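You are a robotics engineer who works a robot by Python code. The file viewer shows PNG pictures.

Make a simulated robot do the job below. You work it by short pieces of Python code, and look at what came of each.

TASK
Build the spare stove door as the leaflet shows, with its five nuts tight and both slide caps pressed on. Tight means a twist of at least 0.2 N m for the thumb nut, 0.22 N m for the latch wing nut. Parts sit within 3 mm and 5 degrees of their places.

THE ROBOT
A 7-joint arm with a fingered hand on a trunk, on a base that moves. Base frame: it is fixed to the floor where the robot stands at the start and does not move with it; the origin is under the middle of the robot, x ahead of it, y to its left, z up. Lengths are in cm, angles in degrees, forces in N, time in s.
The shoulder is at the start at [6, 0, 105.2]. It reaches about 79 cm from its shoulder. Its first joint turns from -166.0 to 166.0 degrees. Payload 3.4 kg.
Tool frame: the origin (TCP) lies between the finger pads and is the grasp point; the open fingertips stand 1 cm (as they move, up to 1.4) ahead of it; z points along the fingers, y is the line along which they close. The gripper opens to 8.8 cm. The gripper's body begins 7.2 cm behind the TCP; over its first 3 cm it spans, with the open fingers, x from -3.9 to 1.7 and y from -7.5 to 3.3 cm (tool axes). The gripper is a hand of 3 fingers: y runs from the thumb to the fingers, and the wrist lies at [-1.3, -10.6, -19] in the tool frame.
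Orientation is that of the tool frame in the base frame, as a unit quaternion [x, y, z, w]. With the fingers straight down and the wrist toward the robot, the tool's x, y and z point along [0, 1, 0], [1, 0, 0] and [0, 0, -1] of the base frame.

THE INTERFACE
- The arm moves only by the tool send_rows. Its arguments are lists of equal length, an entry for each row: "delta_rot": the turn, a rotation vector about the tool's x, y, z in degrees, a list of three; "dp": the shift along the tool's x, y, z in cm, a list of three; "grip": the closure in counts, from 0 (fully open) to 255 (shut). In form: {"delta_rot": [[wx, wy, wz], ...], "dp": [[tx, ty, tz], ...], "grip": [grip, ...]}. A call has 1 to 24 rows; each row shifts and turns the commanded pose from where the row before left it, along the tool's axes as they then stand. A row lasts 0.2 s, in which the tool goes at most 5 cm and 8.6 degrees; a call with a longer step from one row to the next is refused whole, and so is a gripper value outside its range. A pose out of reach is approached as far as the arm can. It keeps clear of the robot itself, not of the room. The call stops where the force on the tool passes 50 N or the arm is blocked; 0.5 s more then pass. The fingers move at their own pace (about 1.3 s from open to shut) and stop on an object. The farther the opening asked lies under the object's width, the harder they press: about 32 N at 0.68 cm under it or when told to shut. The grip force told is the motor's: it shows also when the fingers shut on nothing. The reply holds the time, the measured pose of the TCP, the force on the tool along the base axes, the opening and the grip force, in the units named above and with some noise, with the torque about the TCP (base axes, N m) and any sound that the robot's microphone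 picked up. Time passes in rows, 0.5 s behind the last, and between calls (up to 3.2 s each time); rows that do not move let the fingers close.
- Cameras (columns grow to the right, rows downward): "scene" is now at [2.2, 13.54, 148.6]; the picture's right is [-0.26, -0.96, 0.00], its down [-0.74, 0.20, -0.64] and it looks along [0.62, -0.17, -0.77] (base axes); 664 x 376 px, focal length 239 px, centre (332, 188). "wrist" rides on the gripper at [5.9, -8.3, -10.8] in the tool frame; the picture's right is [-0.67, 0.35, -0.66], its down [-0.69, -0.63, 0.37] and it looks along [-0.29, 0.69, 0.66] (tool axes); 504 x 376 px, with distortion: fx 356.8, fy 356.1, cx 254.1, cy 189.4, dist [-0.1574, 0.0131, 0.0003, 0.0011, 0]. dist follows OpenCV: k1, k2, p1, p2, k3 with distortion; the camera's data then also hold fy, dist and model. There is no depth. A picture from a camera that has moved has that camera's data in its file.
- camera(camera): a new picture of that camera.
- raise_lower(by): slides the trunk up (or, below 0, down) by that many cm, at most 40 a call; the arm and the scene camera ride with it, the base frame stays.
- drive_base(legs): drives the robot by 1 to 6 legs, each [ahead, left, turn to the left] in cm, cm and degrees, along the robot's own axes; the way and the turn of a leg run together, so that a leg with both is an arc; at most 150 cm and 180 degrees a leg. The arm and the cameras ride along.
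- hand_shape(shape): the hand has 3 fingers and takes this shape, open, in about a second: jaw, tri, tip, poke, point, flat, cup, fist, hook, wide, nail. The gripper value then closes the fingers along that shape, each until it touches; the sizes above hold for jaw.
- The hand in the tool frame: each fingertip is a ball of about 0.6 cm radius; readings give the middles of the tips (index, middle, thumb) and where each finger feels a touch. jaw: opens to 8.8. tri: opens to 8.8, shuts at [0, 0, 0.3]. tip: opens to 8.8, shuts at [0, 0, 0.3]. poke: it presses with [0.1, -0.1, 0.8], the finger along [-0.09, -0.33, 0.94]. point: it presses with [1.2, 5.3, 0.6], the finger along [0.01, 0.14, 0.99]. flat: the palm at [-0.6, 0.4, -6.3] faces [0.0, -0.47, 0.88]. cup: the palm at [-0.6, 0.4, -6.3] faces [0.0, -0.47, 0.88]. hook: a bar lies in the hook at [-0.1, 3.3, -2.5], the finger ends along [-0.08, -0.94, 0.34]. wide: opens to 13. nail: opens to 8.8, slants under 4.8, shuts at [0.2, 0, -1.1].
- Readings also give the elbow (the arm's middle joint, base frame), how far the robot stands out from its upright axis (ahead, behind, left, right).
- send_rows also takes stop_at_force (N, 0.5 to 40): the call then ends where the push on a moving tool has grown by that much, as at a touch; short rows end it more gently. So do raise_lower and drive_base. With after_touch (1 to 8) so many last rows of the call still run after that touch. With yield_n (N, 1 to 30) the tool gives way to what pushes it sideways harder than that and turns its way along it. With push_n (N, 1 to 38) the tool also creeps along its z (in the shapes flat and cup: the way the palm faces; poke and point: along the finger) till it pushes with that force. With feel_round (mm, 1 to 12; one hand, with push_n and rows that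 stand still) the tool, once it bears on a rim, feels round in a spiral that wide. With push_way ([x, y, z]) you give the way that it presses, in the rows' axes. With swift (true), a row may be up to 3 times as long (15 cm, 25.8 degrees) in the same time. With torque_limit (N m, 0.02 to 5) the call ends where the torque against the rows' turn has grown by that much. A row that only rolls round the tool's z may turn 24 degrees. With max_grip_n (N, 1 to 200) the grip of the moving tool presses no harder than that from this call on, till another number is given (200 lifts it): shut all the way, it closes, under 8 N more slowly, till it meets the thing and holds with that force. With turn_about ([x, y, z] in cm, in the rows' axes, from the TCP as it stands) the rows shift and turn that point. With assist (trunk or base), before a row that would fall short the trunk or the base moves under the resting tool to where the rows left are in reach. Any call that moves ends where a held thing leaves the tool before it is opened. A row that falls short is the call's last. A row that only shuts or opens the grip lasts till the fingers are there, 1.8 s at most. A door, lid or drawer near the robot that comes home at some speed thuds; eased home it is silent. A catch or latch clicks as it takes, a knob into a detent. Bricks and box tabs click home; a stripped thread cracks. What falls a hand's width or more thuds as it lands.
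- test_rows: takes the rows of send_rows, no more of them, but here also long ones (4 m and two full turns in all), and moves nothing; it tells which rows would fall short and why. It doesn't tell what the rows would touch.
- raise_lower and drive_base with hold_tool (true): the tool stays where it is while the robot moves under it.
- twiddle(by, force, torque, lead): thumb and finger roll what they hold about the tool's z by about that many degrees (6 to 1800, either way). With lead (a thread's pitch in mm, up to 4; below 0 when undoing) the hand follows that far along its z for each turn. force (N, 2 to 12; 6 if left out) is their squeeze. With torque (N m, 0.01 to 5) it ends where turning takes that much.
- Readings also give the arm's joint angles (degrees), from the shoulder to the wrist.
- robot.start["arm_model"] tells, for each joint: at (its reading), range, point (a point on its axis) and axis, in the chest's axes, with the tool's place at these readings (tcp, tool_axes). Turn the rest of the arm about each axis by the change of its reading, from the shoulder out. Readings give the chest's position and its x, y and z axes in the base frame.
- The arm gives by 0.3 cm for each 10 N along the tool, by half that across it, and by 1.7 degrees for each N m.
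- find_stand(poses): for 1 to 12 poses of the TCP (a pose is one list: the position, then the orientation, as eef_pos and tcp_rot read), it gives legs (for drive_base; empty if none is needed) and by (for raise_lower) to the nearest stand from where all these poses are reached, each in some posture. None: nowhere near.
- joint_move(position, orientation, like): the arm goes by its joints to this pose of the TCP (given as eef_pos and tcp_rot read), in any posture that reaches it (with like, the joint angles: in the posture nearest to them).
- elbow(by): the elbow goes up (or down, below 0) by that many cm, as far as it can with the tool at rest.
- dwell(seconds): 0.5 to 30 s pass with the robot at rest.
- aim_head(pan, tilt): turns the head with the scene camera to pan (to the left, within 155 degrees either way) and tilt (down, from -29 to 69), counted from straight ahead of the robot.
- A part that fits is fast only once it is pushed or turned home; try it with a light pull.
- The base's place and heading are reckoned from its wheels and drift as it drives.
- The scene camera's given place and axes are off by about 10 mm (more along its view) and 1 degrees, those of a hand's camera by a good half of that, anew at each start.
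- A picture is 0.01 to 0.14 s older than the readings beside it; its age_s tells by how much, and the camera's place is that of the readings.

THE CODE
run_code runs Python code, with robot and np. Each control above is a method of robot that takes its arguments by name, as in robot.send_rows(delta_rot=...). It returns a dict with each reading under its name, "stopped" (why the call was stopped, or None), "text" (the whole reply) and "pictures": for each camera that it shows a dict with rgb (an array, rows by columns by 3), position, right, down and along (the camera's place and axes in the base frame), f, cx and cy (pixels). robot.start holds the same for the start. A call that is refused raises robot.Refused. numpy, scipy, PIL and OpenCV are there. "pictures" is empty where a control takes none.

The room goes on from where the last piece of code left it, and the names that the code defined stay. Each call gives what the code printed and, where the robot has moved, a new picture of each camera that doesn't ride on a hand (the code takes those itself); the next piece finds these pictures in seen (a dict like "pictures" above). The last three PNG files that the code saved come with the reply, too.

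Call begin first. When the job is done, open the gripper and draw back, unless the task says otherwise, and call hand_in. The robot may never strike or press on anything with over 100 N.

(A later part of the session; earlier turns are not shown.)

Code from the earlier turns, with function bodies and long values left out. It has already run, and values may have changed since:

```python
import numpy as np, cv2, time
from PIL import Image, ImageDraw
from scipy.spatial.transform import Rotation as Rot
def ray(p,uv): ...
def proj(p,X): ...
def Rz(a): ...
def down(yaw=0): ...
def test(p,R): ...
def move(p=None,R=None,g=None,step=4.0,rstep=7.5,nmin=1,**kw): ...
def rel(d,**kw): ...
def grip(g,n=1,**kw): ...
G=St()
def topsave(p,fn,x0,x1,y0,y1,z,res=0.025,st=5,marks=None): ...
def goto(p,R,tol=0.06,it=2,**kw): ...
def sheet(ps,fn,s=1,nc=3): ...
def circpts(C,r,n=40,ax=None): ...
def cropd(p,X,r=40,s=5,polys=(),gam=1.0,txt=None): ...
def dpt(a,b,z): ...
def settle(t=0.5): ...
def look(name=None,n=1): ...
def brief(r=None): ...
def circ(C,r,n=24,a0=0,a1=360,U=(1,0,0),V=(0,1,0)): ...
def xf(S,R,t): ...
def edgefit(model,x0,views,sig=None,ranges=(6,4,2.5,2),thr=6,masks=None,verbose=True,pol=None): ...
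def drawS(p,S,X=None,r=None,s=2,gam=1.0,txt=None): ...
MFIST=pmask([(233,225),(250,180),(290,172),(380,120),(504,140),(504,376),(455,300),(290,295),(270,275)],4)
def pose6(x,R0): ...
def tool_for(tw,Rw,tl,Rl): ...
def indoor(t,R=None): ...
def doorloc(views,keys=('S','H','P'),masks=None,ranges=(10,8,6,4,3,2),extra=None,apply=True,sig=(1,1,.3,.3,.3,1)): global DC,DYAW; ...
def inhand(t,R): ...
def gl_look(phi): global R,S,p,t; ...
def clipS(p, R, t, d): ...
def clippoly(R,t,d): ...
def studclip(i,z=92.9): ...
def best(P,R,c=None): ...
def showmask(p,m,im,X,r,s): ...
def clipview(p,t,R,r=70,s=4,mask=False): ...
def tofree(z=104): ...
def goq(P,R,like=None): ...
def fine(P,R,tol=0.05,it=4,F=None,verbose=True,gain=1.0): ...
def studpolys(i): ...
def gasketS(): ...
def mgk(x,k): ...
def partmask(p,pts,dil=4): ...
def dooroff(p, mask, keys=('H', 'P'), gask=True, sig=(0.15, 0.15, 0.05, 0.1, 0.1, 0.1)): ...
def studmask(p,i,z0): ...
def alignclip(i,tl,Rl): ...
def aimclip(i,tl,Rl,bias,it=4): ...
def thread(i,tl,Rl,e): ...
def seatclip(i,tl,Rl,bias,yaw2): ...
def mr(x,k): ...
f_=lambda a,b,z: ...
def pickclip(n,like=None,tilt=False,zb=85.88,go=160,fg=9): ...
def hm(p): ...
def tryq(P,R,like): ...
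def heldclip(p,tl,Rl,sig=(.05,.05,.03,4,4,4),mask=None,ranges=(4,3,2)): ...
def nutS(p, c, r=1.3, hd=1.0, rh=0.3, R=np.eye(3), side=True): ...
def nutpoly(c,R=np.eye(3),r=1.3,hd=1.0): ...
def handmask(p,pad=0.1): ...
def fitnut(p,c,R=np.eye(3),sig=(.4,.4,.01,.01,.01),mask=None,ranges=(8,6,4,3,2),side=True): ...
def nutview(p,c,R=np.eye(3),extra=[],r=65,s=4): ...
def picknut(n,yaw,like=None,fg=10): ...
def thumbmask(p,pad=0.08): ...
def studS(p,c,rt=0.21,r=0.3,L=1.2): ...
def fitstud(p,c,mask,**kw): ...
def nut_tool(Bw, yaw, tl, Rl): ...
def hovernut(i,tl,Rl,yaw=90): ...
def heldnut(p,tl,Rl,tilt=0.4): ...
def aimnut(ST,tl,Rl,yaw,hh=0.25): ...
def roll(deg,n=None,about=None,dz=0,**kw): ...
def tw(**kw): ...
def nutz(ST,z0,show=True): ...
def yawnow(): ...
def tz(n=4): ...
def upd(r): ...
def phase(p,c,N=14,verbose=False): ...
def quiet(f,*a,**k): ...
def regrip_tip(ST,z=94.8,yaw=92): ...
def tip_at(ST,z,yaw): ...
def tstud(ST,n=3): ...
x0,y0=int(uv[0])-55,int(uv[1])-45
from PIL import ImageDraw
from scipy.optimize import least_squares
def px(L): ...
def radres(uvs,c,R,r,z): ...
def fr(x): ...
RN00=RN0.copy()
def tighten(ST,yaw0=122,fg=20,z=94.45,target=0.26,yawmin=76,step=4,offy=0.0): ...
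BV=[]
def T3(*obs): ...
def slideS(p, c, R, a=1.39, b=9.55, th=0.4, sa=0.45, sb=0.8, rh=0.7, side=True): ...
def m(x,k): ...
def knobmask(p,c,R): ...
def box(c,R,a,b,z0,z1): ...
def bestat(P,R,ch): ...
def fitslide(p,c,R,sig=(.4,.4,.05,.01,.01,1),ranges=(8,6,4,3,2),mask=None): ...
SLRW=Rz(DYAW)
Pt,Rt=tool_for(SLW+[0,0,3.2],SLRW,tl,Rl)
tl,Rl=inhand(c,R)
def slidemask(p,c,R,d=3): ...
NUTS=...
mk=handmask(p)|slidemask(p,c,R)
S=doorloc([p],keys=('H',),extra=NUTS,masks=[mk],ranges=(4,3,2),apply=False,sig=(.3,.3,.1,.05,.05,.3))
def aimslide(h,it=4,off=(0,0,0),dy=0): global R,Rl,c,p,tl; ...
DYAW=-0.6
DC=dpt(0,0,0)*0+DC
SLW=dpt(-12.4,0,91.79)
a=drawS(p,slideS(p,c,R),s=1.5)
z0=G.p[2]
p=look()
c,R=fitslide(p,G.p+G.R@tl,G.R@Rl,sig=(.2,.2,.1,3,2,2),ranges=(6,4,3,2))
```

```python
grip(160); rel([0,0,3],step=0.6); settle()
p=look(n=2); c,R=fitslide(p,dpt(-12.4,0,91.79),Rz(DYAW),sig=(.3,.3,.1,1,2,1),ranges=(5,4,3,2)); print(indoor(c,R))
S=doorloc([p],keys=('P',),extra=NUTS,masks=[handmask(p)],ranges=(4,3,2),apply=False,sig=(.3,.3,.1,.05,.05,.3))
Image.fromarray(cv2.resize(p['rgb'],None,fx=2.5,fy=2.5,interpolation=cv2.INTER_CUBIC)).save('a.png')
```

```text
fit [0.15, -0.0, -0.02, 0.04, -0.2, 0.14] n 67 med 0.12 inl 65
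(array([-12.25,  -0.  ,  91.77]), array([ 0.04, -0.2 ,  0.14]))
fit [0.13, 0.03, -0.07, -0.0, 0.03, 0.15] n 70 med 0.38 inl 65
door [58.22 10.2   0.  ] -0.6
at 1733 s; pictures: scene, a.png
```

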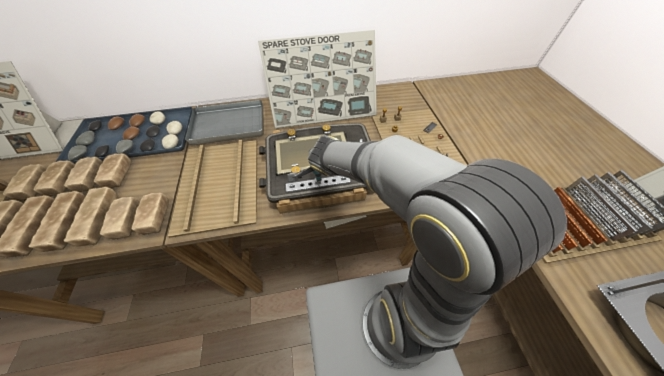

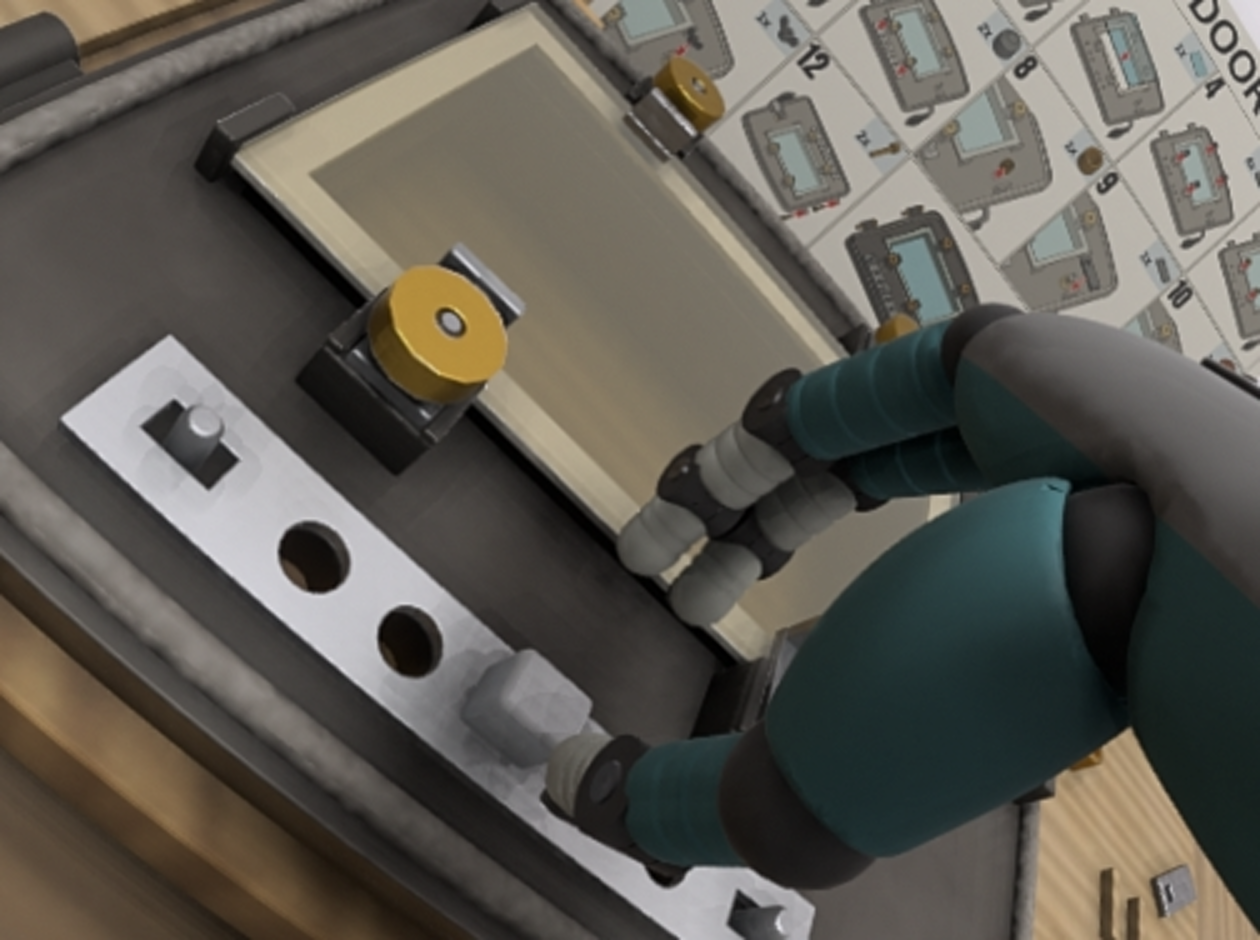

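```python
DC[0]+=0.09; DC[1]+=0.02; DC[2]-=0.03
c1=T3((6,(143,332)),(7,(145,233)),(8,(212,251)))
c2=T3((6,(221,280)),(7,(219,190)),(8,(206,157)))
def cyl(c,prof,R=np.eye(3)): return [circpts([0,0,z],r)@R.T+c for r,z in prof]
prof=[(0.47,0),(0.9,-0.45),(0.9,-1.6)]
sheet([cropd(BV[i],c-[0,0,0.7],32,7,cyl(c,prof) if ov else [],0.8) for c,ov in ((c1,0),(c1,1),(c2,1)) for i in (6,7,8)],'a.png',nc=3)
```

```text
(array([ 42.03, -34.69,  87.13]), [1.7, 2.3, 1.6])
(array([ 46.46, -39.1 ,  86.95]), [1.5, 0.3, 1.4])
at 1733 s; pictures: a.png
```

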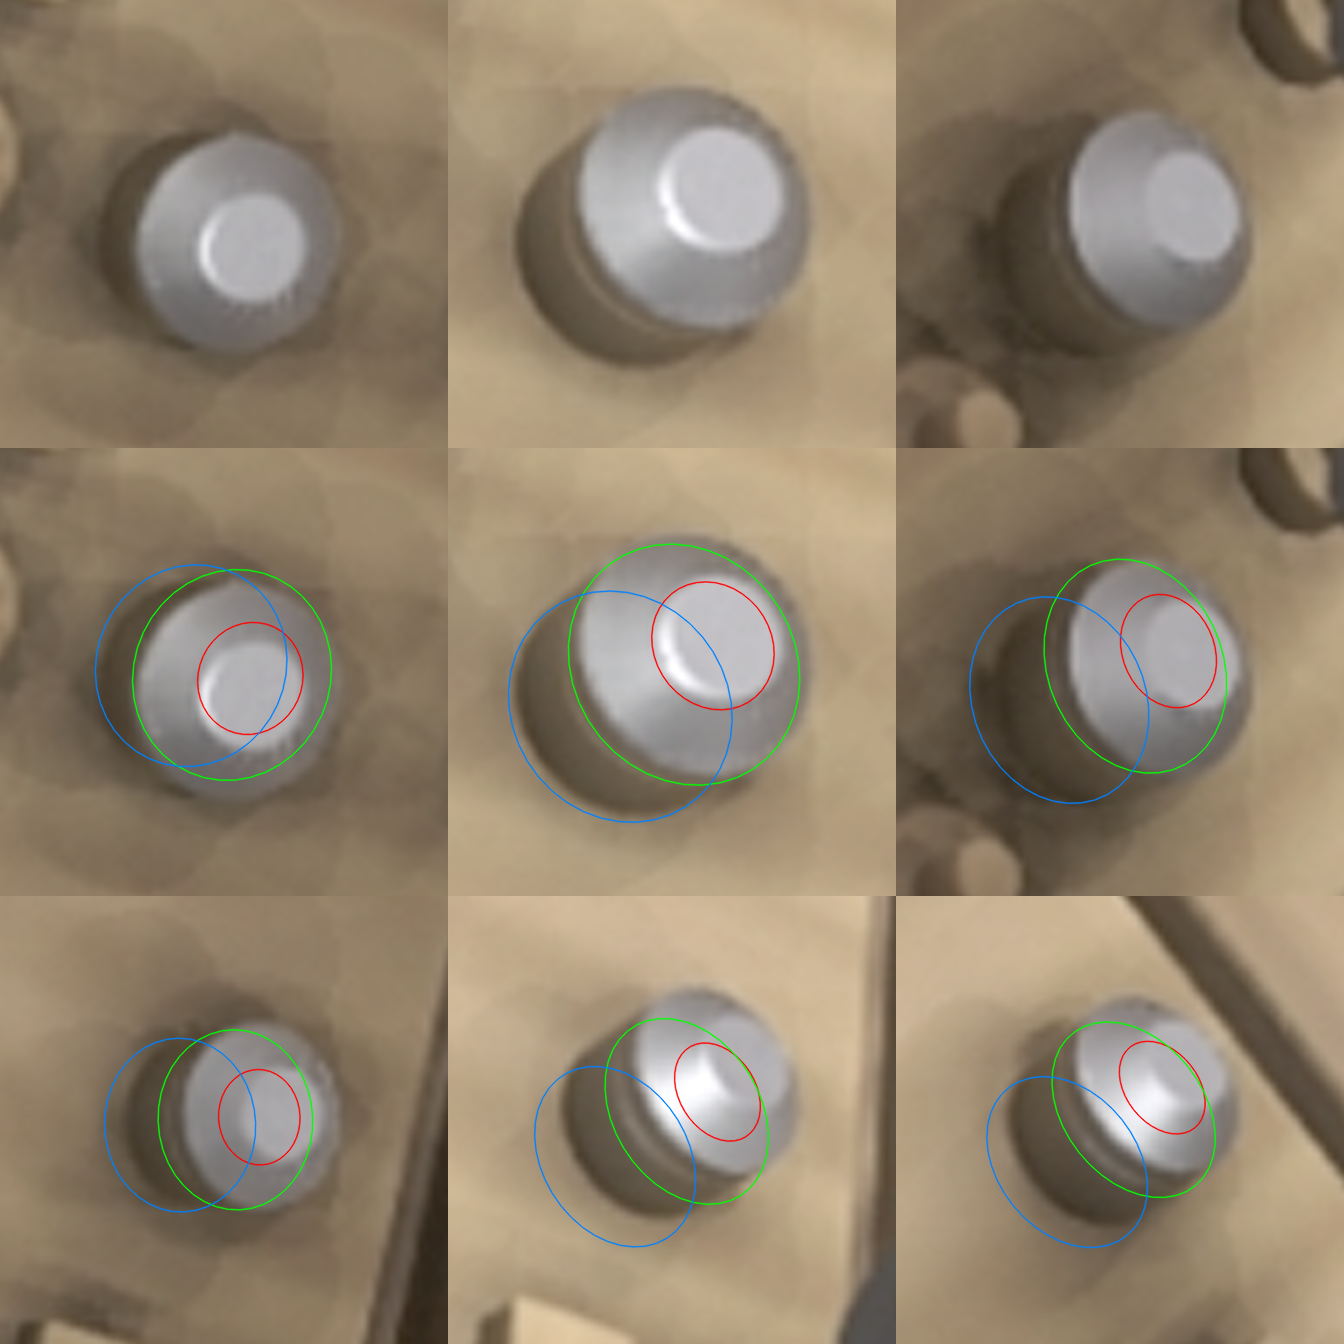

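```python
CAP=dict(rt=0.45,rb=0.92,hc=0.47,ht=1.5)
def capS(p,c,R=np.eye(3),rt=None,rb=None,hc=None,ht=None,bottom=True):
    rt=rt or CAP['rt']; rb=rb or CAP['rb']; hc=hc or CAP['hc']; ht=ht or CAP['ht']
    v=R.T@(p['position']-c); az=np.degrees(np.arctan2(v[1],v[0]))
    S=[circ([0,0,0],rt,12,az-120,az+120),circ([0,0,-hc],rb,20,az-125,az+125)]
    if bottom: S.append(circ([0,0,-ht],rb,10,az-70,az+70))
    return xf(np.concatenate(S),R,c)
vs=[BV[6],BV[7],BV[8]]
c1=np.array([42.0,-34.65,87.4]); c2=np.array([46.5,-39.0,87.4])
def m(x,k):
    kw=dict(rt=0.45+x[5],rb=0.92+x[6],hc=0.47+x[7],ht=1.5+x[8])
    return np.concatenate([capS(vs[k],c1+[x[0],x[1],x[4]],**kw),capS(vs[k],c2+[x[2],x[3],x[4]],**kw)])
x=edgefit(m,np.zeros(9),vs,masks=[MFIST]*3,thr=10,ranges=(4,3,2,2),sig=[.3]*5+[.1]*4)
c1=c1+[x[0],x[1],x[4]]; c2=c2+[x[2],x[3],x[4]]; CAP=dict(rt=0.45+x[5],rb=0.92+x[6],hc=0.47+x[7],ht=1.5+x[8]); print(c1,c2,CAP)
def capP(c,R=np.eye(3)): return cyl(c,[(CAP['rt'],0),(CAP['rb'],-CAP['hc']),(CAP['rb'],-CAP['ht'])],R)
sheet([cropd(BV[i],c-[0,0,0.7],32,7,capP(c),0.8) for c in (c1,c2) for i in (6,7,8)],'a.png',nc=3)
topsave(BV[6],'b.png',38,56,-42,-28,86.5,res=0.025,st=2)
```

```text
fit [-0.05, 0.05, -0.01, -0.02, 0.06, -0.0, -0.04, -0.09, 0.09] n 242 med 0.34 inl 237
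[ 41.95 -34.6   87.46] [ 46.49 -39.02  87.46] {'rt': np.float64(0.4485584053092569), 'rb': np.float64(0.8811594041744382), 'hc': np.float64(0.38459144828286423), 'ht': np.float64(1.5893741416093605)}
at 1733 s; pictures: a.png, b.png
```

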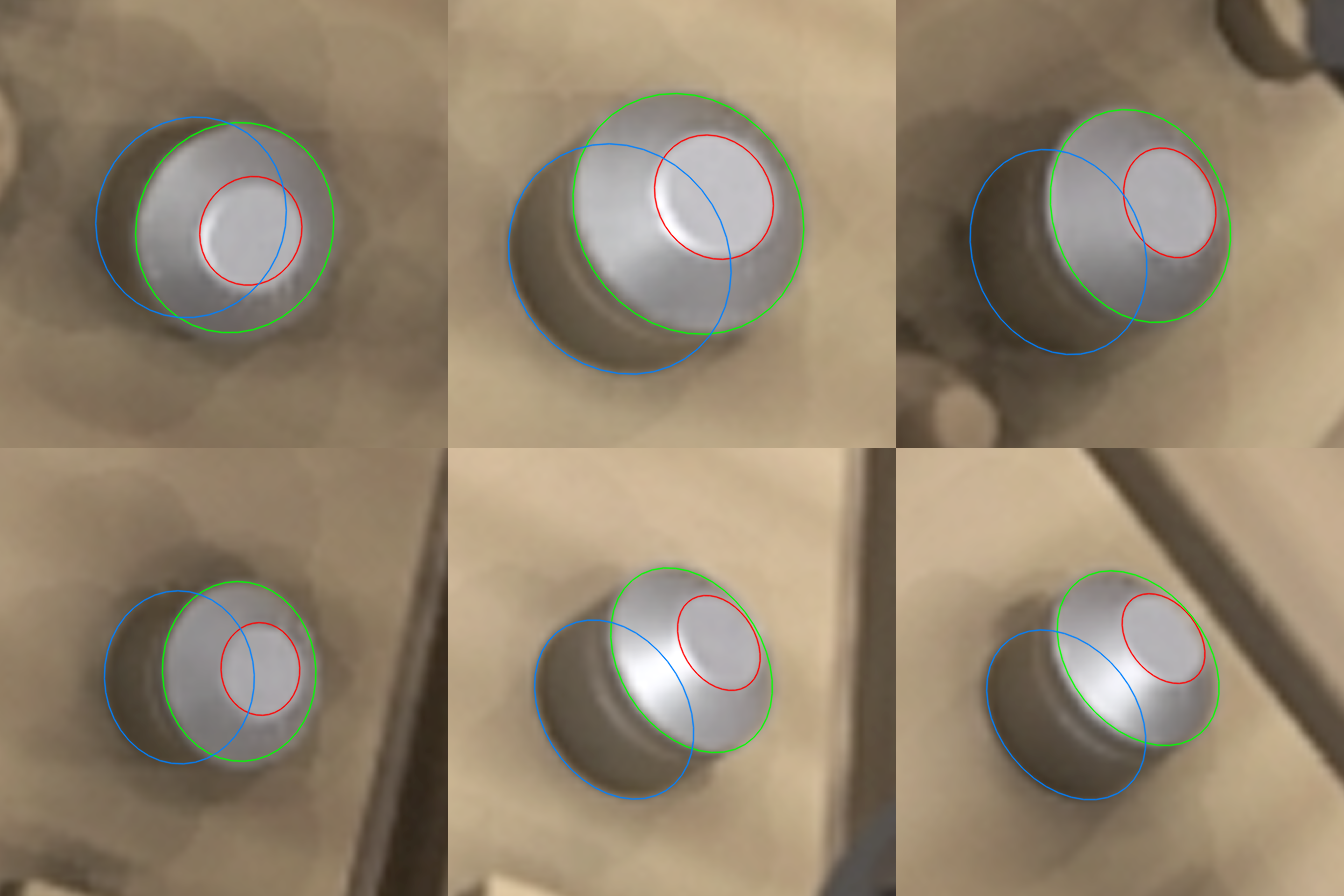

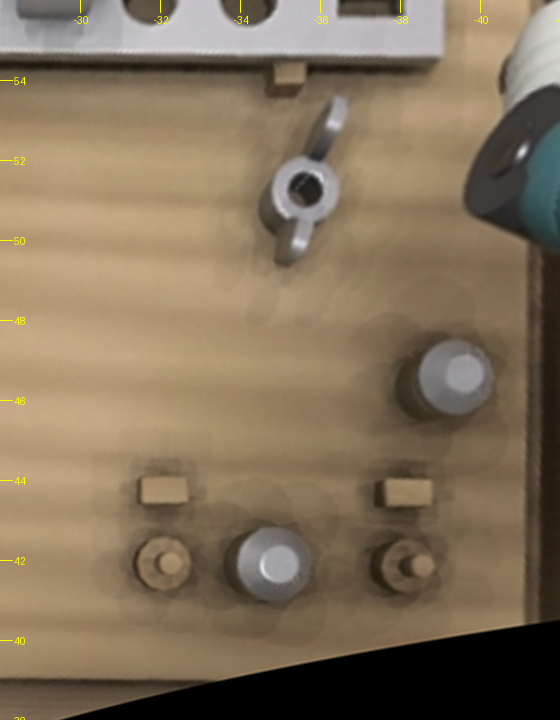

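```python
def fitcap(p,c,R=np.eye(3),sig=(.4,.4,.01,.01,.01),mask=None,ranges=(6,4,3,2),bottom=True):
    piv=np.array([0,0,-0.85]); pw=c+R@piv
    def ps(x): Rn=pose6(np.r_[x,0],R); return pw+x[:3]-Rn@piv,Rn
    x=edgefit(lambda x,k:capS(p,*ps(x),bottom=bottom),np.zeros(5),[p],masks=[thumbmask(p) if mask is None else mask],thr=8,sig=sig,ranges=ranges)
    return ps(x)
def capview(p,c,R=np.eye(3),extra=[],r=55,s=5): return cropd(p,c-[0,0,0.8],r,s,capP(c,R)+extra,0.8)
def pickcap(c,yaw,fg=7,hb=0.72,g=175):
    Rt=down(yaw); off=np.array([0,0.03,0.28+hb-CAP['ht']])  # cap top in the tool frame (z along the fingers)
    tofree(102)
    tx=test(c+[0,0,12],Rt); assert tx.startswith('every'),tx
    move(c+[0,0,14],Rt,g=g,step=3.5)
    goto(c-Rt@off+[0,0,3],Rt,step=2.5,it=1); p=look(n=2); print(G.q)
    c,_=fitcap(p,c); a=capview(p,c)
    r=move(c-Rt@off+[0,0,0.15],Rt,step=0.4,stop_at_force=2.5); assert not r['stopped']
    settle(); fine(c-Rt@off,Rt,it=2,tol=0.08,F=2.5)
    p=look(); c,_=fitcap(p,c,ranges=(4,3,2)); print('cap in tool',G.R.T@(c-G.p),G.r.get('touch'))
    grip(255,max_grip_n=fg); brief()
    p=look(); c,R=fitcap(p,c,sig=(.3,.3,.03,2,2)); b=capview(p,c,R); tl,Rl=inhand(c,R)
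    rel([0,0,2],step=0.5); p=look(); c,R=fitcap(p,G.p+G.R@tl,G.R@Rl,sig=(.1,.1,.03,3,3),ranges=(4,3,2)); tl,Rl=inhand(c,R)
    print('in hand',tl,Rl[:,2]); sheet([a,b,capview(p,c,R)],'a.png')
    return tl,Rl
BOFF=np.array([-0.04,0,0.0])
tl,Rl=pickcap(c1+BOFF,-12)
```

```text
[ 31.3  30.7 -25.5 102.   67.1  37.7 -90. ]
fit [-0.01, -0.09, 0.0, 0.0, 0.0] n 35 med 0.16 inl 31
fine 1 err [0.01 0.06 0.02] 0.54
fit [0.02, 0.04, 0.0, 0.0, 0.0] n 38 med 0.25 inl 38
cap in tool [-0.01  0.05 -0.57] None
p [ 41.88 -34.62  86.89] | ft_force: [-0.4, 0.3, 0.6] | mean force: [0.0, -0.12, 0.5] | torque: [0.0, -0.02, 0.01] | finger_gap: 0.78 | finger_force: 4.9 | fingertips: [[0.84, 0.92, 0.43], [-0.66, 1.04, 0.38], [0.02, -1.26, 0.25]] | touch: [[0.47, 0.73, 0.38], [-0.5, 0.78, 0.48], [-0.02, -0.84, 0.11]] | joint angles: [34.7, 34.6, -22.0, 102.3, 73.4, 36.0, -97.1] | joints allow a turn about the tool's z of: [170.0, -100.0]
fit [0.05, -0.03, 0.0, 2.06, 0.59] n 25 med 0.34 inl 24
fit [-0.06, 0.08, -0.0, 1.16, 0.76] n 26 med 0.29 inl 23
in hand [-0.01  0.06 -0.57] [-0.05  0.04 -1.  ]
at 1751 s; pictures: scene, a.png
```

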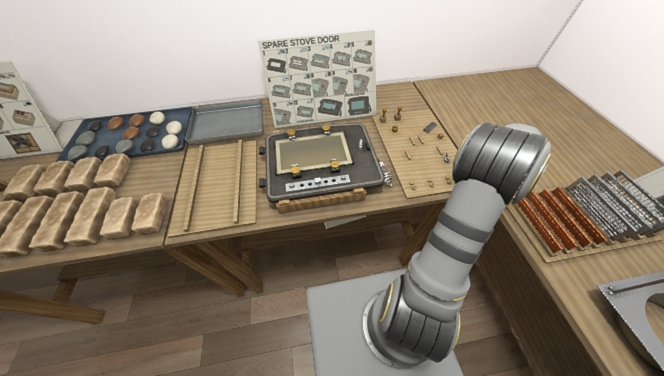

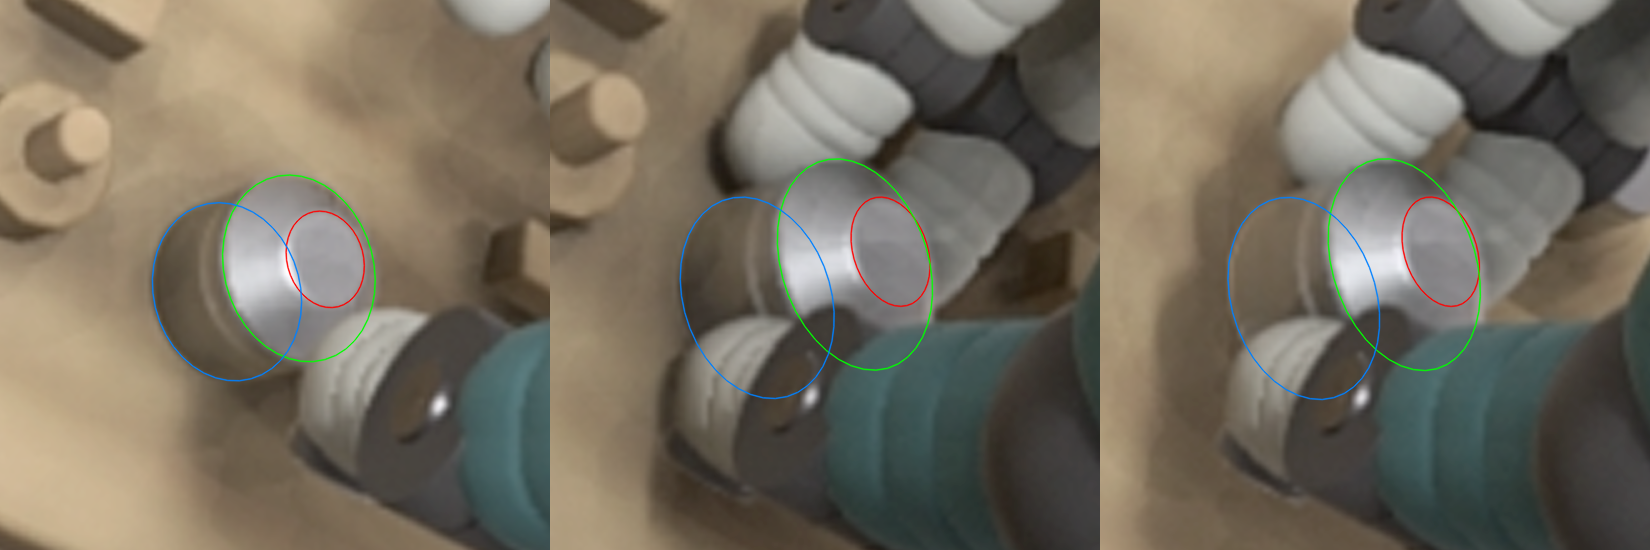

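```python
CB=np.array([0,0,-CAP['ht']])
def part_tool(Bw,yaw,tl,Rl,B):
    R0=down(yaw); ax=R0@Rl[:,2]; v=np.cross(ax,[0,0,1]); R=Rot.from_rotvec(v).as_matrix()@R0
    return Bw-R@(tl+Rl@B),R
def heldcap(p,tl,Rl,tilt=1.5):
    c,R=fitcap(p,G.p+G.R@tl,G.R@Rl,sig=(.1,.1,.02,tilt,tilt),ranges=(4,3,2)); tl,Rl=inhand(c,R); print('in hand',tl,Rl[:,2]); return c,R,tl,Rl
def fitpost(p,pt,mask):
    x=edgefit(lambda x,k:circ(pt+x,0.28,20),np.zeros(3),[p],masks=[mask],thr=10,sig=(.3,.3,.005),ranges=(5,3,2)); return pt+x
def hovercap(b,tl,Rl,yaw):
    pt=dpt(-12.4,b,92.73); out=[]; ims=[]
    for yw in (yaw-25,yaw):
        Pt,Rt=part_tool(pt+[0,0,1.6],yw,tl,Rl,CB); tx=test(Pt,Rt); assert tx.startswith('every'),tx
        if G.p[2]>Pt[2]+3: move(Pt+[0,0,2.5],Rt,step=3)
        move(Pt,Rt,step=1.0,rstep=5); p=look(n=2); print(G.q)
        c,R,tl,Rl=heldcap(p,tl,Rl)
        s=fitpost(p,pt,handmask(p)|partmask(p,capP(c,R),1)); out.append(s-pt)
        ims.append(cropd(p,pt+[0,0,1.2],75,5,capP(c,R)+[circpts(s,0.28),circpts(s-[0,0,0.94],0.4)],0.8))
    sheet(ims,'a.png',nc=2); print('post offsets',out)
    return tl,Rl,pt+np.mean(out,0)
tofree(102); print(test([46,0,103],down(40))[:50]); move([46,0,103],down(40),step=3); print(G.q); move([46,17,101],down(50),step=3); print(G.q)
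tl,Rl,PT=hovercap(7.8,tl,Rl,80); print(PT)
```

```text
every row is in reach
fingertips at the last pose,
[ -0.6  -0.3 -12.4 113.7  38.3  48.5 -72.9]
[-13.8   5.6   0.7 111.2  35.7  37.1 -59.3]
[-11.4  10.6   4.4 117.   50.   27.9 -80.5]
fit [-0.07, 0.07, 0.0, -0.06, 5.35] n 25 med 0.34 inl 23
in hand [ 0.02  0.12 -0.57] [-0.12  0.1  -0.99]
fit [-0.04, -0.03, 0.0] n 19 med 0.27 inl 17
[  -3.9   16.9    7.4  110.5   54.9   44.3 -109.8]
fit [0.16, 0.02, 0.0, 0.36, -1.81] n 30 med 0.3 inl 28
in hand [-0.11  0.16 -0.55] [-0.09  0.08 -0.99]
fit [-0.08, -0.01, 0.0] n 20 med 0.31 inl 18
post offsets [array([-0.04, -0.03,  0.  ]), array([-0.08, -0.01,  0.  ])]
[45.94 18.13 92.7 ]
at 1762 s; pictures: scene, a.png
```

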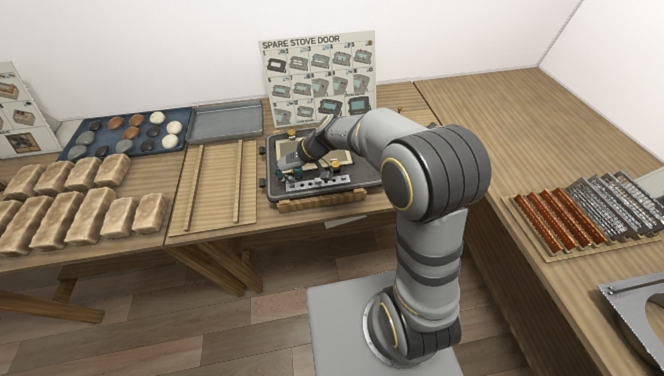

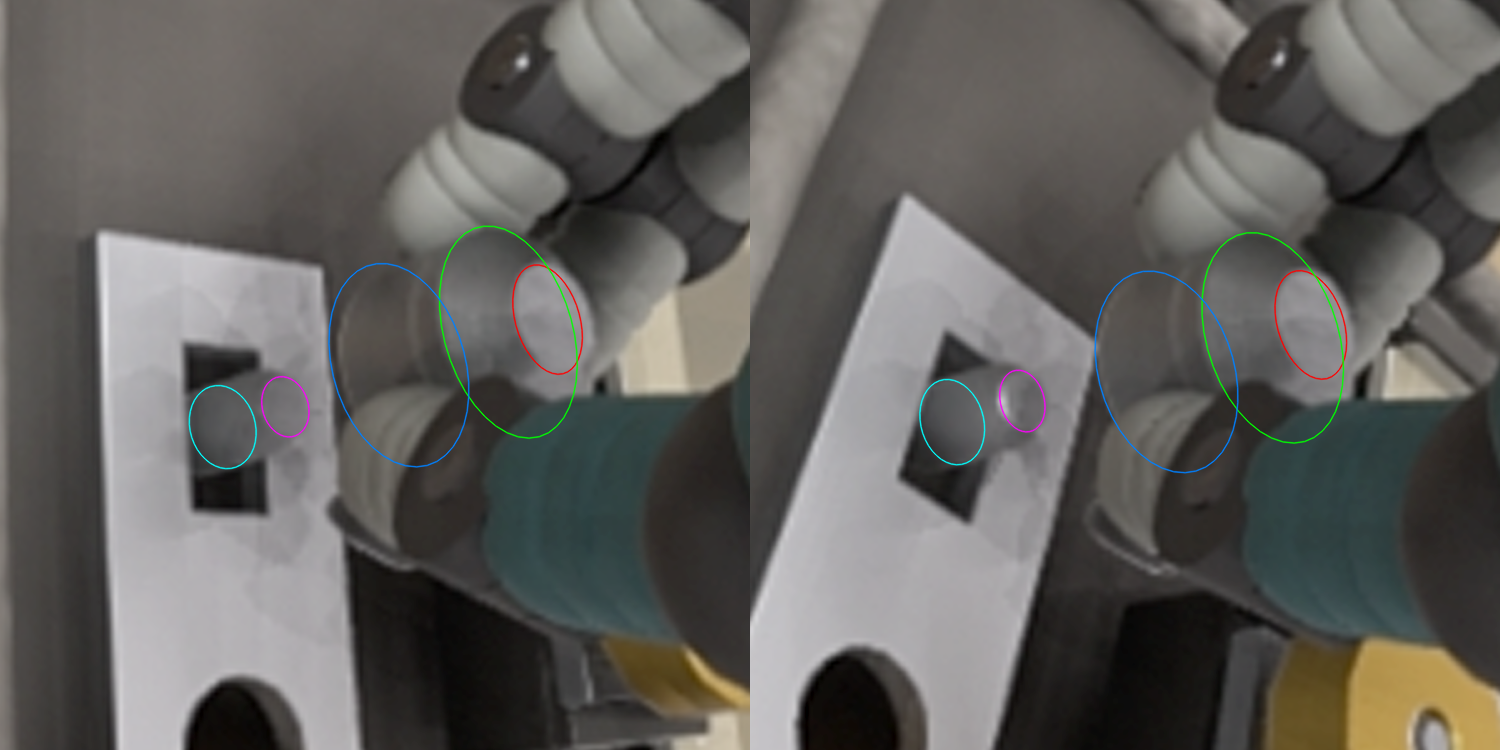

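```python
def zoom(p,X,hw=45,hh=40,s=11,fn='b.png',enh=True,polys=()):
    global x0,y0,ZS
    uv=proj(p,np.array(X)); x0,y0=int(uv[0])-hw,int(uv[1])-hh; ZS=s
    A=np.asarray(p['rgb'],float)[max(y0,0):y0+2*hh,max(x0,0):x0+2*hw]; x0=max(x0,0); y0=max(y0,0)
    if enh: lo,hi=np.percentile(A,[2,96]); A=np.clip((A-lo)/(hi-lo),0,1)*255
    im=Image.fromarray(A.astype(np.uint8)).resize((A.shape[1]*s,A.shape[0]*s),Image.BICUBIC); d=ImageDraw.Draw(im)
    for P in polys:
        u=(np.atleast_2d(proj(p,P))-[x0-0.5,y0-0.5])*s; d.line([tuple(a) for a in u],fill=(255,0,0))
    if fn: im.save(fn)
    return np.array(im)
def px(L): return np.array(L)/ZS+[x0-0.5,y0-0.5]
p=look(n=5); zoom(p,G.p+G.R@tl-[0,0,0.8]); brief()
```

```text
p [46.09 18.13 95.23] | ft_force: [0.0, 0.0, 0.3] | mean force: [-0.08, 0.17, 0.14] | torque: [-0.01, -0.06, -0.01] | finger_gap: 0.86 | finger_force: 4.7 | fingertips: [[0.67, 0.93, 0.38], [-0.76, 1.0, 0.4], [-0.03, -1.31, 0.3]] | touch: [[0.44, 0.66, 0.26], [-0.53, 0.86, 0.24], [0.0, -0.86, 0.19]] | joint angles: [-3.9, 16.9, 7.4, 110.5, 54.9, 44.3, -109.8]
at 1763 s; pictures: scene, b.png
```

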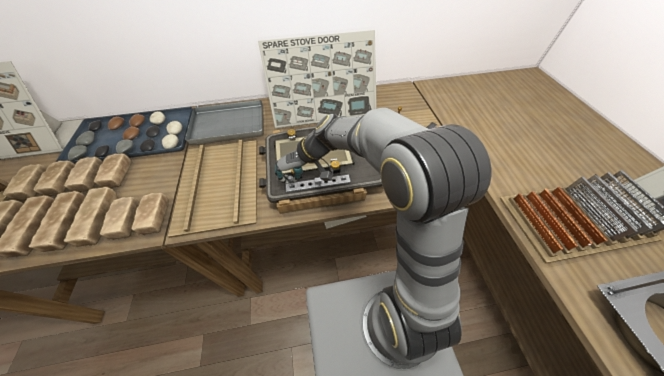

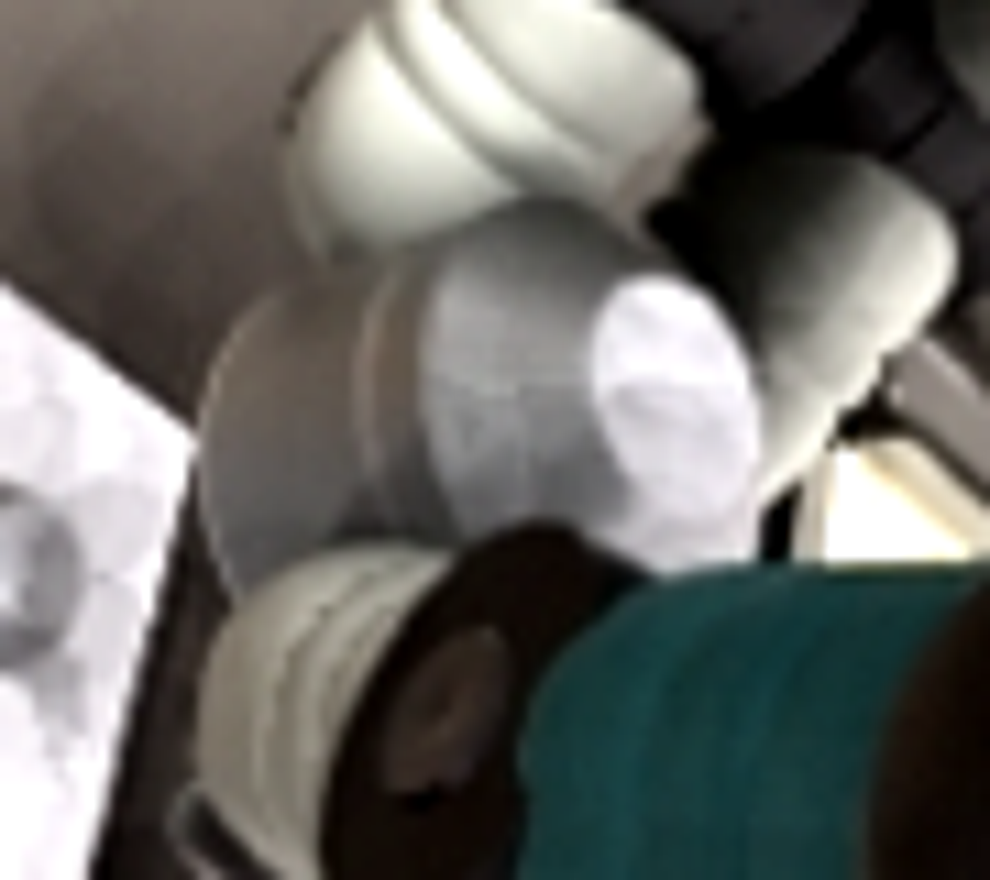

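```python
def radres(p,uvs,c,R,r,z):
    out=[]
    for u in uvs:
        rr=ray(p,u); o,dv=rr if isinstance(rr,tuple) else (p['position'],rr)
        o=R.T@(o-c); dv=R.T@dv; t=(z-o[2])/dv[2]; q=o+t*dv; out.append(np.hypot(q[0],q[1])-r)
    return np.array(out)
A1=px([(590,350),(620,285),(660,274),(710,300),(755,390),(762,450),(640,480),(605,410)])
A2=px([(420,370),(440,265),(490,215),(550,198),(430,460),(460,540),(750,550)])
A3=px([(197,450),(215,365),(260,305),(210,540),(232,595)])
def posef(x):
    Rl_=Rot.from_rotvec(np.radians([x[3],x[4],0])).as_matrix()@RN00; mid=x[:3]; tl_=mid+Rl_@[0,0,0.85]; return tl_,Rl_
def fr(x,w=0.3):
    tl_,Rl_=posef(x); c=G.p+G.R@tl_; R=G.R@Rl_
    return np.r_[radres(p,A1,c,R,CAP['rt'],0),radres(p,A2,c,R,CAP['rb'],-CAP['hc']),radres(p,A3,c,R,CAP['rb'],-CAP['ht']),w*(x[0]+0.04),w*(x[1]-0.02)]
for w in (0.01,0.3,1):
    s=least_squares(fr,[0,0,0.28,0,0],args=(w,)); print(w,s.x,np.std(s.fun).round(3)); 
s=least_squares(fr,[0,0,0.28,0,0],args=(0.5,)); tl,Rl=posef(s.x); print(tl,Rl[:,2],'bottom',tl+Rl@CB)
_=zoom(p,G.p+G.R@tl-[0,0,0.8],polys=capP(G.p+G.R@tl,G.R@Rl),fn='a.png')
```

```text
0.01 [ 0.08 -0.09  0.01  2.8   2.25] 0.021
0.3 [ 0.05 -0.05  0.06  2.71  2.28] 0.023
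1 [-0.    0.02  0.15  2.81  2.16] 0.025
[-0.01  0.02 -0.74] [-0.04  0.05 -1.  ] bottom [ 0.05 -0.05  0.84]
at 1763 s; pictures: a.png
```

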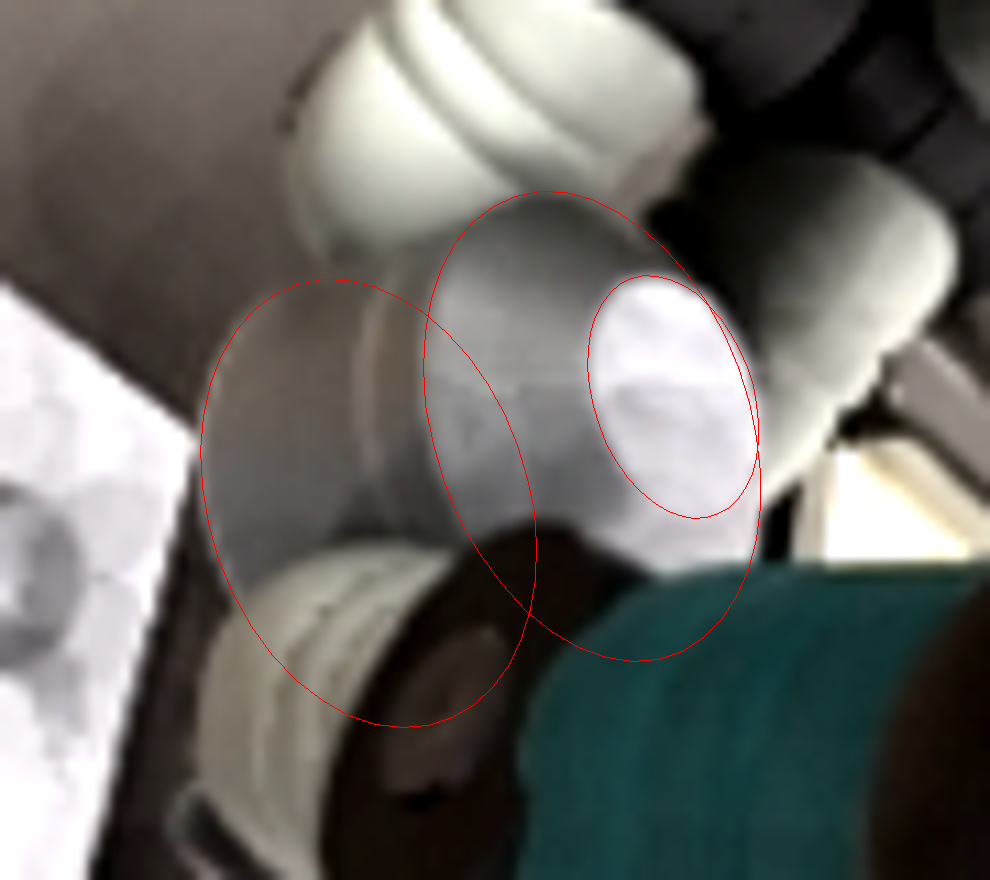

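```python
def aimcap(PT,tl,Rl,yaw,h=0.25):
    Pt,Rt=part_tool(PT+[0,0,h],yaw,tl,Rl,CB); move(Pt,Rt,step=0.4,rstep=3); settle(); fine(Pt,Rt,it=3,tol=0.05)
aimcap(PT,tl,Rl,80); z0=G.p[2]
r=rel([0,0,-1.2],step=0.12,stop_at_force=3); settle(); print(z0-G.p[2]); brief()
p=look(n=3); c=G.p+G.R@tl; print('cap bottom',c+G.R@Rl@CB-PT); _=zoom(p,c-[0,0,1],hw=60,hh=50,s=8,polys=capP(c,G.R@Rl),fn='a.png')
```

```text
fine 2 err [-0.03  0.09 -0.02] 0.16
STOPPED: stopped in row 11: the force on the tool changed by as much as was asked; the commanded pose now lies on the row's line, as far along as the tool got
0.9234120426873176
p [45.99 18.06 92.86] | ft_force: [0.0, -2.0, 2.4] | mean force: [-0.26, -1.58, 2.16] | torque: [-0.01, 0.01, 0.04] | finger_gap: 0.54 | finger_force: 6.7 | fingertips: [[0.7, 0.73, 0.34], [-0.7, 0.84, 0.42], [0.01, -0.97, 0.21]] | touch: [[0.54, 0.66, 0.34], [-0.36, 0.69, 0.71], [0.08, -0.91, 0.4]] | joint angles: [-8.1, 21.6, 3.3, 107.4, 52.2, 45.9, -105.7]
cap bottom [ 0.03 -0.08 -0.69]
at 1772 s; pictures: scene, a.png
```

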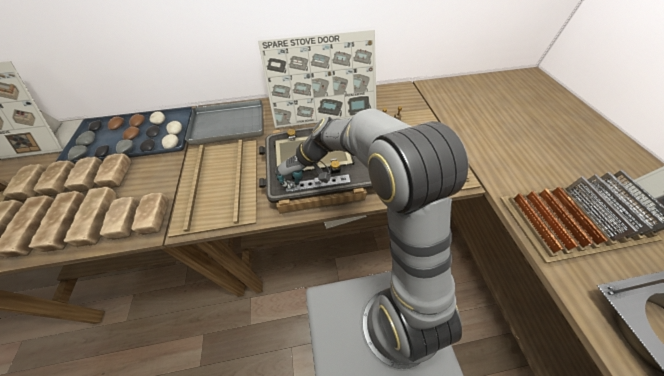

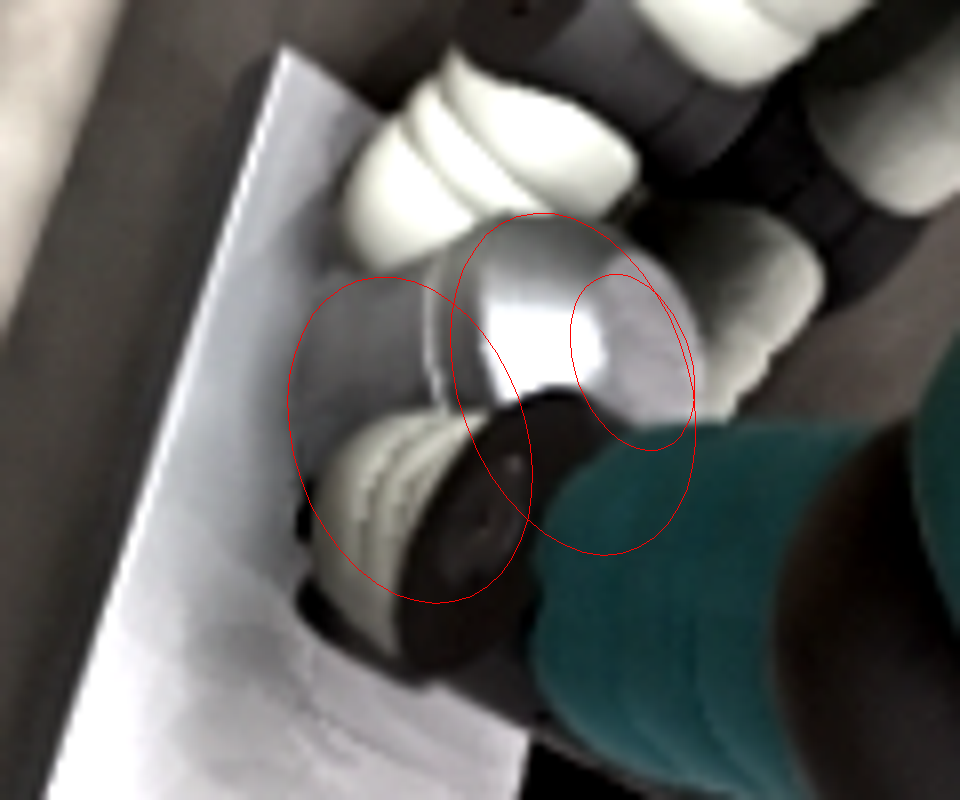

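```python
grip(165); rel([0,0,2.8],step=0.5); goto(np.r_[PT[:2],96.2],down(80),it=1)
p=look(n=4); c,R=fitcap(p,np.r_[PT[:2],93.75],sig=(.03,.03,.3,3,3),ranges=(5,4,3,2)); print(c,c-PT,R[:,2])
sheet([zoom(p,c-[0,0,0.8],s=8,fn=None),zoom(p,c-[0,0,0.8],s=8,fn=None,polys=capP(c,R))],'a.png',nc=2)
```

```text
fit [-0.05, 0.0, -0.43, -0.5, 0.07] n 39 med 0.14 inl 35
[45.89 18.15 93.32] [-0.05  0.01  0.62] [0.   0.01 1.  ]
at 1777 s; pictures: scene, a.png
```

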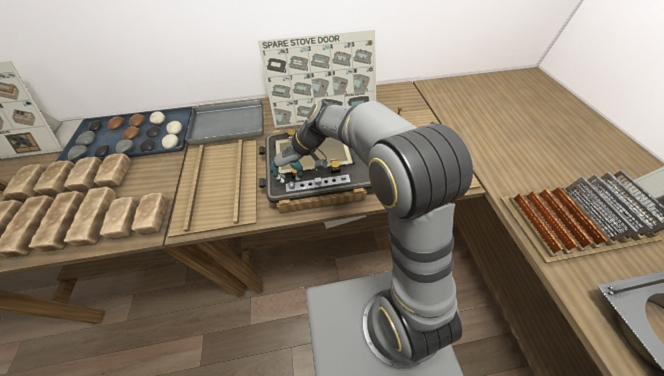

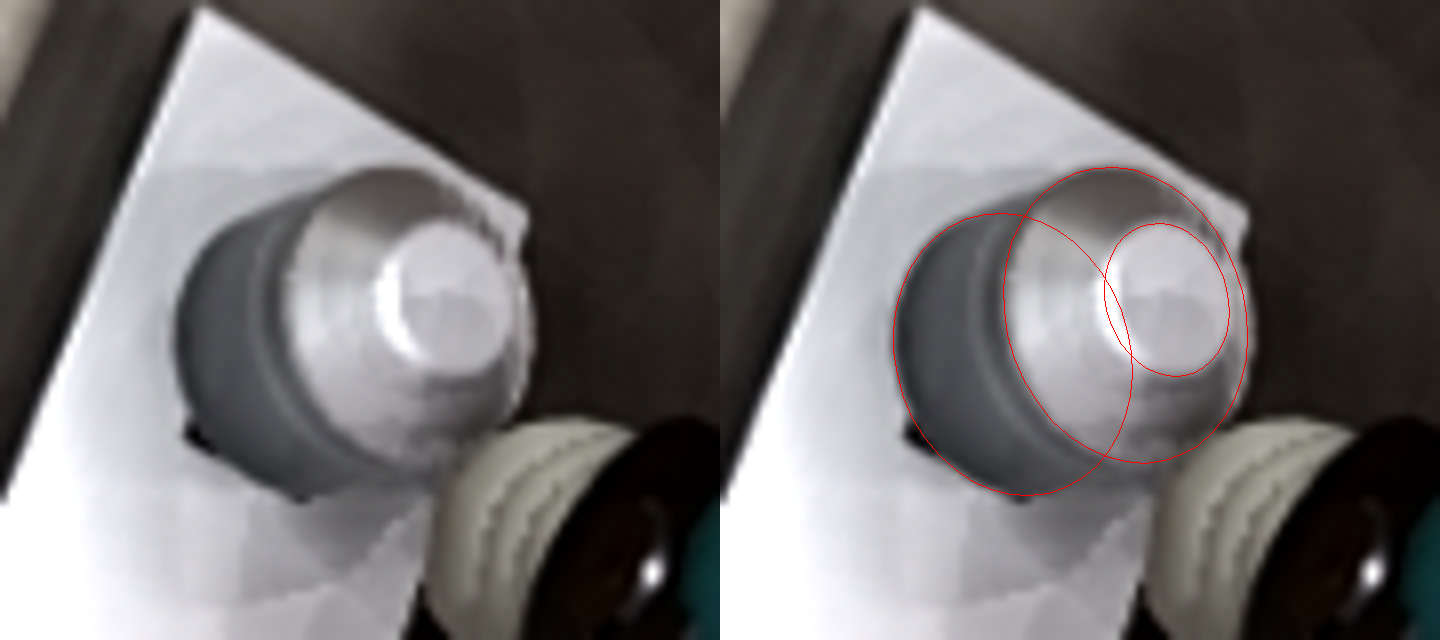

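```python
PT1=np.r_[(PT[:2]+c[:2])/2,PT[2]]
tofree(103); move([46,-10,104],down(10),step=3.5); print(G.q)
tl,Rl=pickcap(c2+BOFF,-45,fg=6)
```

```text
[  7.1  -3.2 -15.3 115.4  29.4  39.4 -50.6]
[ 29.3  37.  -20.5  91.1  33.6  18.7 -25.5]
fit [0.0, -0.06, 0.0, 0.0, 0.0] n 36 med 0.17 inl 34
STOPPED: stopped in row 8: the force on the tool changed by as much as was asked; the commanded pose now lies on the row's line, as far along as the tool got
Traceback (most recent call last):
  File "code169", line 3, in <module>
    tl,Rl=pickcap(c2+BOFF,-45,fg=6)
          ~~~~~~~^^^^^^^^^^^^^^^^^^
  File "code163", line 14, in pickcap
    r=move(c-Rt@off+[0,0,0.15],Rt,step=0.4,stop_at_force=2.5); assert not r['stopped']
                                                                      ^^^^^^^^^^^^^^^^
AssertionError
at 1789 s; pictures: scene
```

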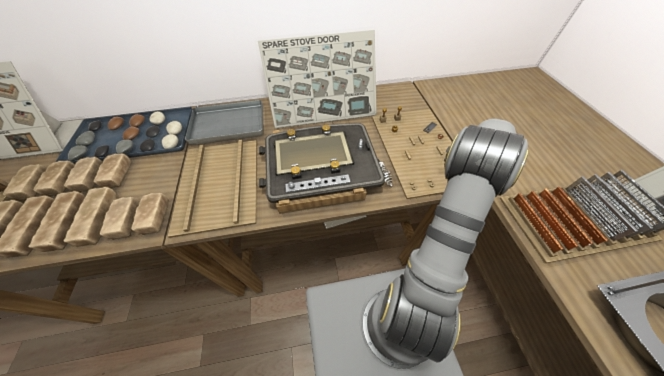

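```python
settle(); brief(); p=look(n=2); c,_=fitcap(p,c2+BOFF); print(c,G.R.T@(c-G.p))
sheet([cropd(p,c-[0,0,0.8],110,3.5,capP(c),0.8)],'a.png',nc=1)
```

```text
p [ 46.51 -39.14  86.93] | ft_force: [-0.2, -0.1, 0.8] | mean force: [0.06, -0.07, 0.83] | torque: [0.01, -0.04, -0.02] | finger_gap: 2.73 | finger_force: 0.0 | fingertips: [[0.7, 1.87, 0.24], [-0.72, 2.04, 0.41], [-0.03, -2.03, 0.33]] | touch: [-, [-1.1, 1.78, 0.95], -] | joint angles: [32.7, 40.2, -16.2, 91.1, 35.6, 15.0, -28.3]
fit [0.03, -0.11, 0.0, -0.0, 0.0] n 37 med 0.32 inl 35
[ 46.48 -39.13  87.46] [-0.01 -0.02 -0.53]
at 1790 s; pictures: scene, a.png
```

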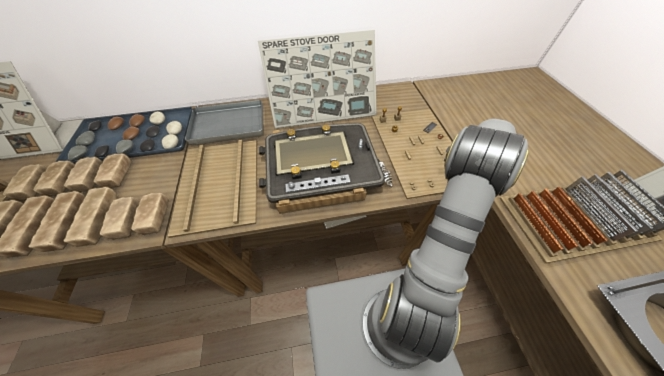

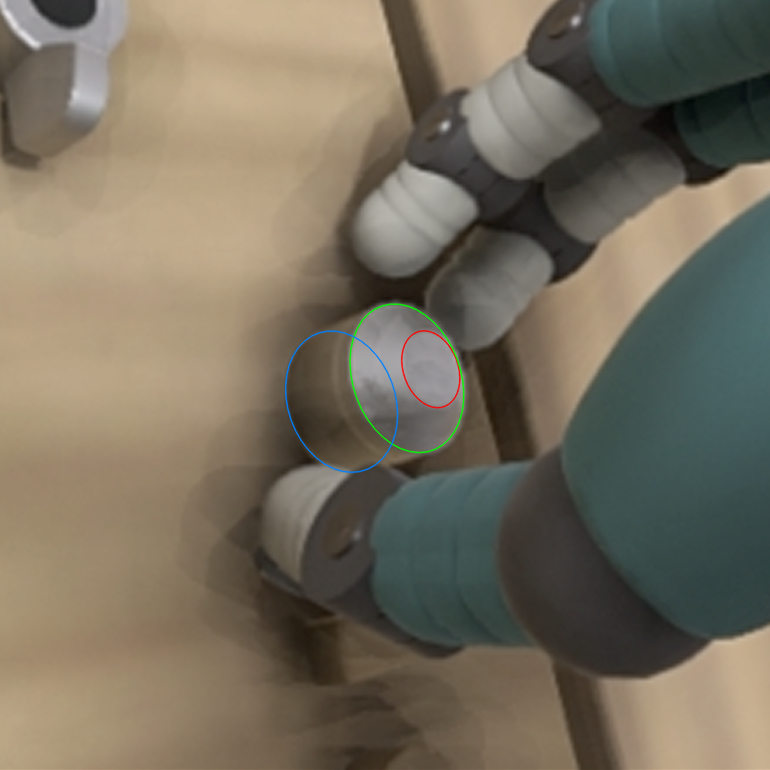

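```python
rel([0,0,0.1]); settle()
grip(255,max_grip_n=6); brief()
p=look(); c,R=fitcap(p,c,sig=(.3,.3,.03,2,2)); b=capview(p,c,R); tl,Rl=inhand(c,R)
rel([0,0,2],step=0.5); p=look(n=3); c,R=fitcap(p,G.p+G.R@tl,G.R@Rl,sig=(.1,.1,.03,3,3),ranges=(4,3,2)); tl,Rl=inhand(c,R)
print('in hand',tl,Rl[:,2]); sheet([b,capview(p,c,R)],'a.png',nc=2)
```

```text
p [ 46.59 -39.01  87.07] | ft_force: [-1.1, -0.3, -0.4] | mean force: [0.0, -0.03, -0.13] | torque: [-0.02, 0.02, -0.02] | finger_gap: 0.83 | finger_force: 4.6 | fingertips: [[0.72, 1.05, 0.33], [-0.64, 1.05, 0.37], [0.07, -1.23, 0.25]] | touch: [[0.45, 0.82, 0.26], [-0.44, 0.85, 0.31], [0.16, -0.92, 0.28]] | joint angles: [32.3, 40.0, -16.5, 91.1, 35.4, 15.3, -28.0] | joints allow a turn about the tool's z of: [90.0, -80.0]
fit [0.11, 0.07, 0.0, 0.21, 0.2] n 22 med 0.08 inl 19
fit [0.05, 0.02, 0.0, 0.55, -2.52] n 24 med 0.29 inl 24
in hand [-0.02  0.04 -0.39] [-0.03 -0.02 -1.  ]
at 1795 s; pictures: scene, a.png
```

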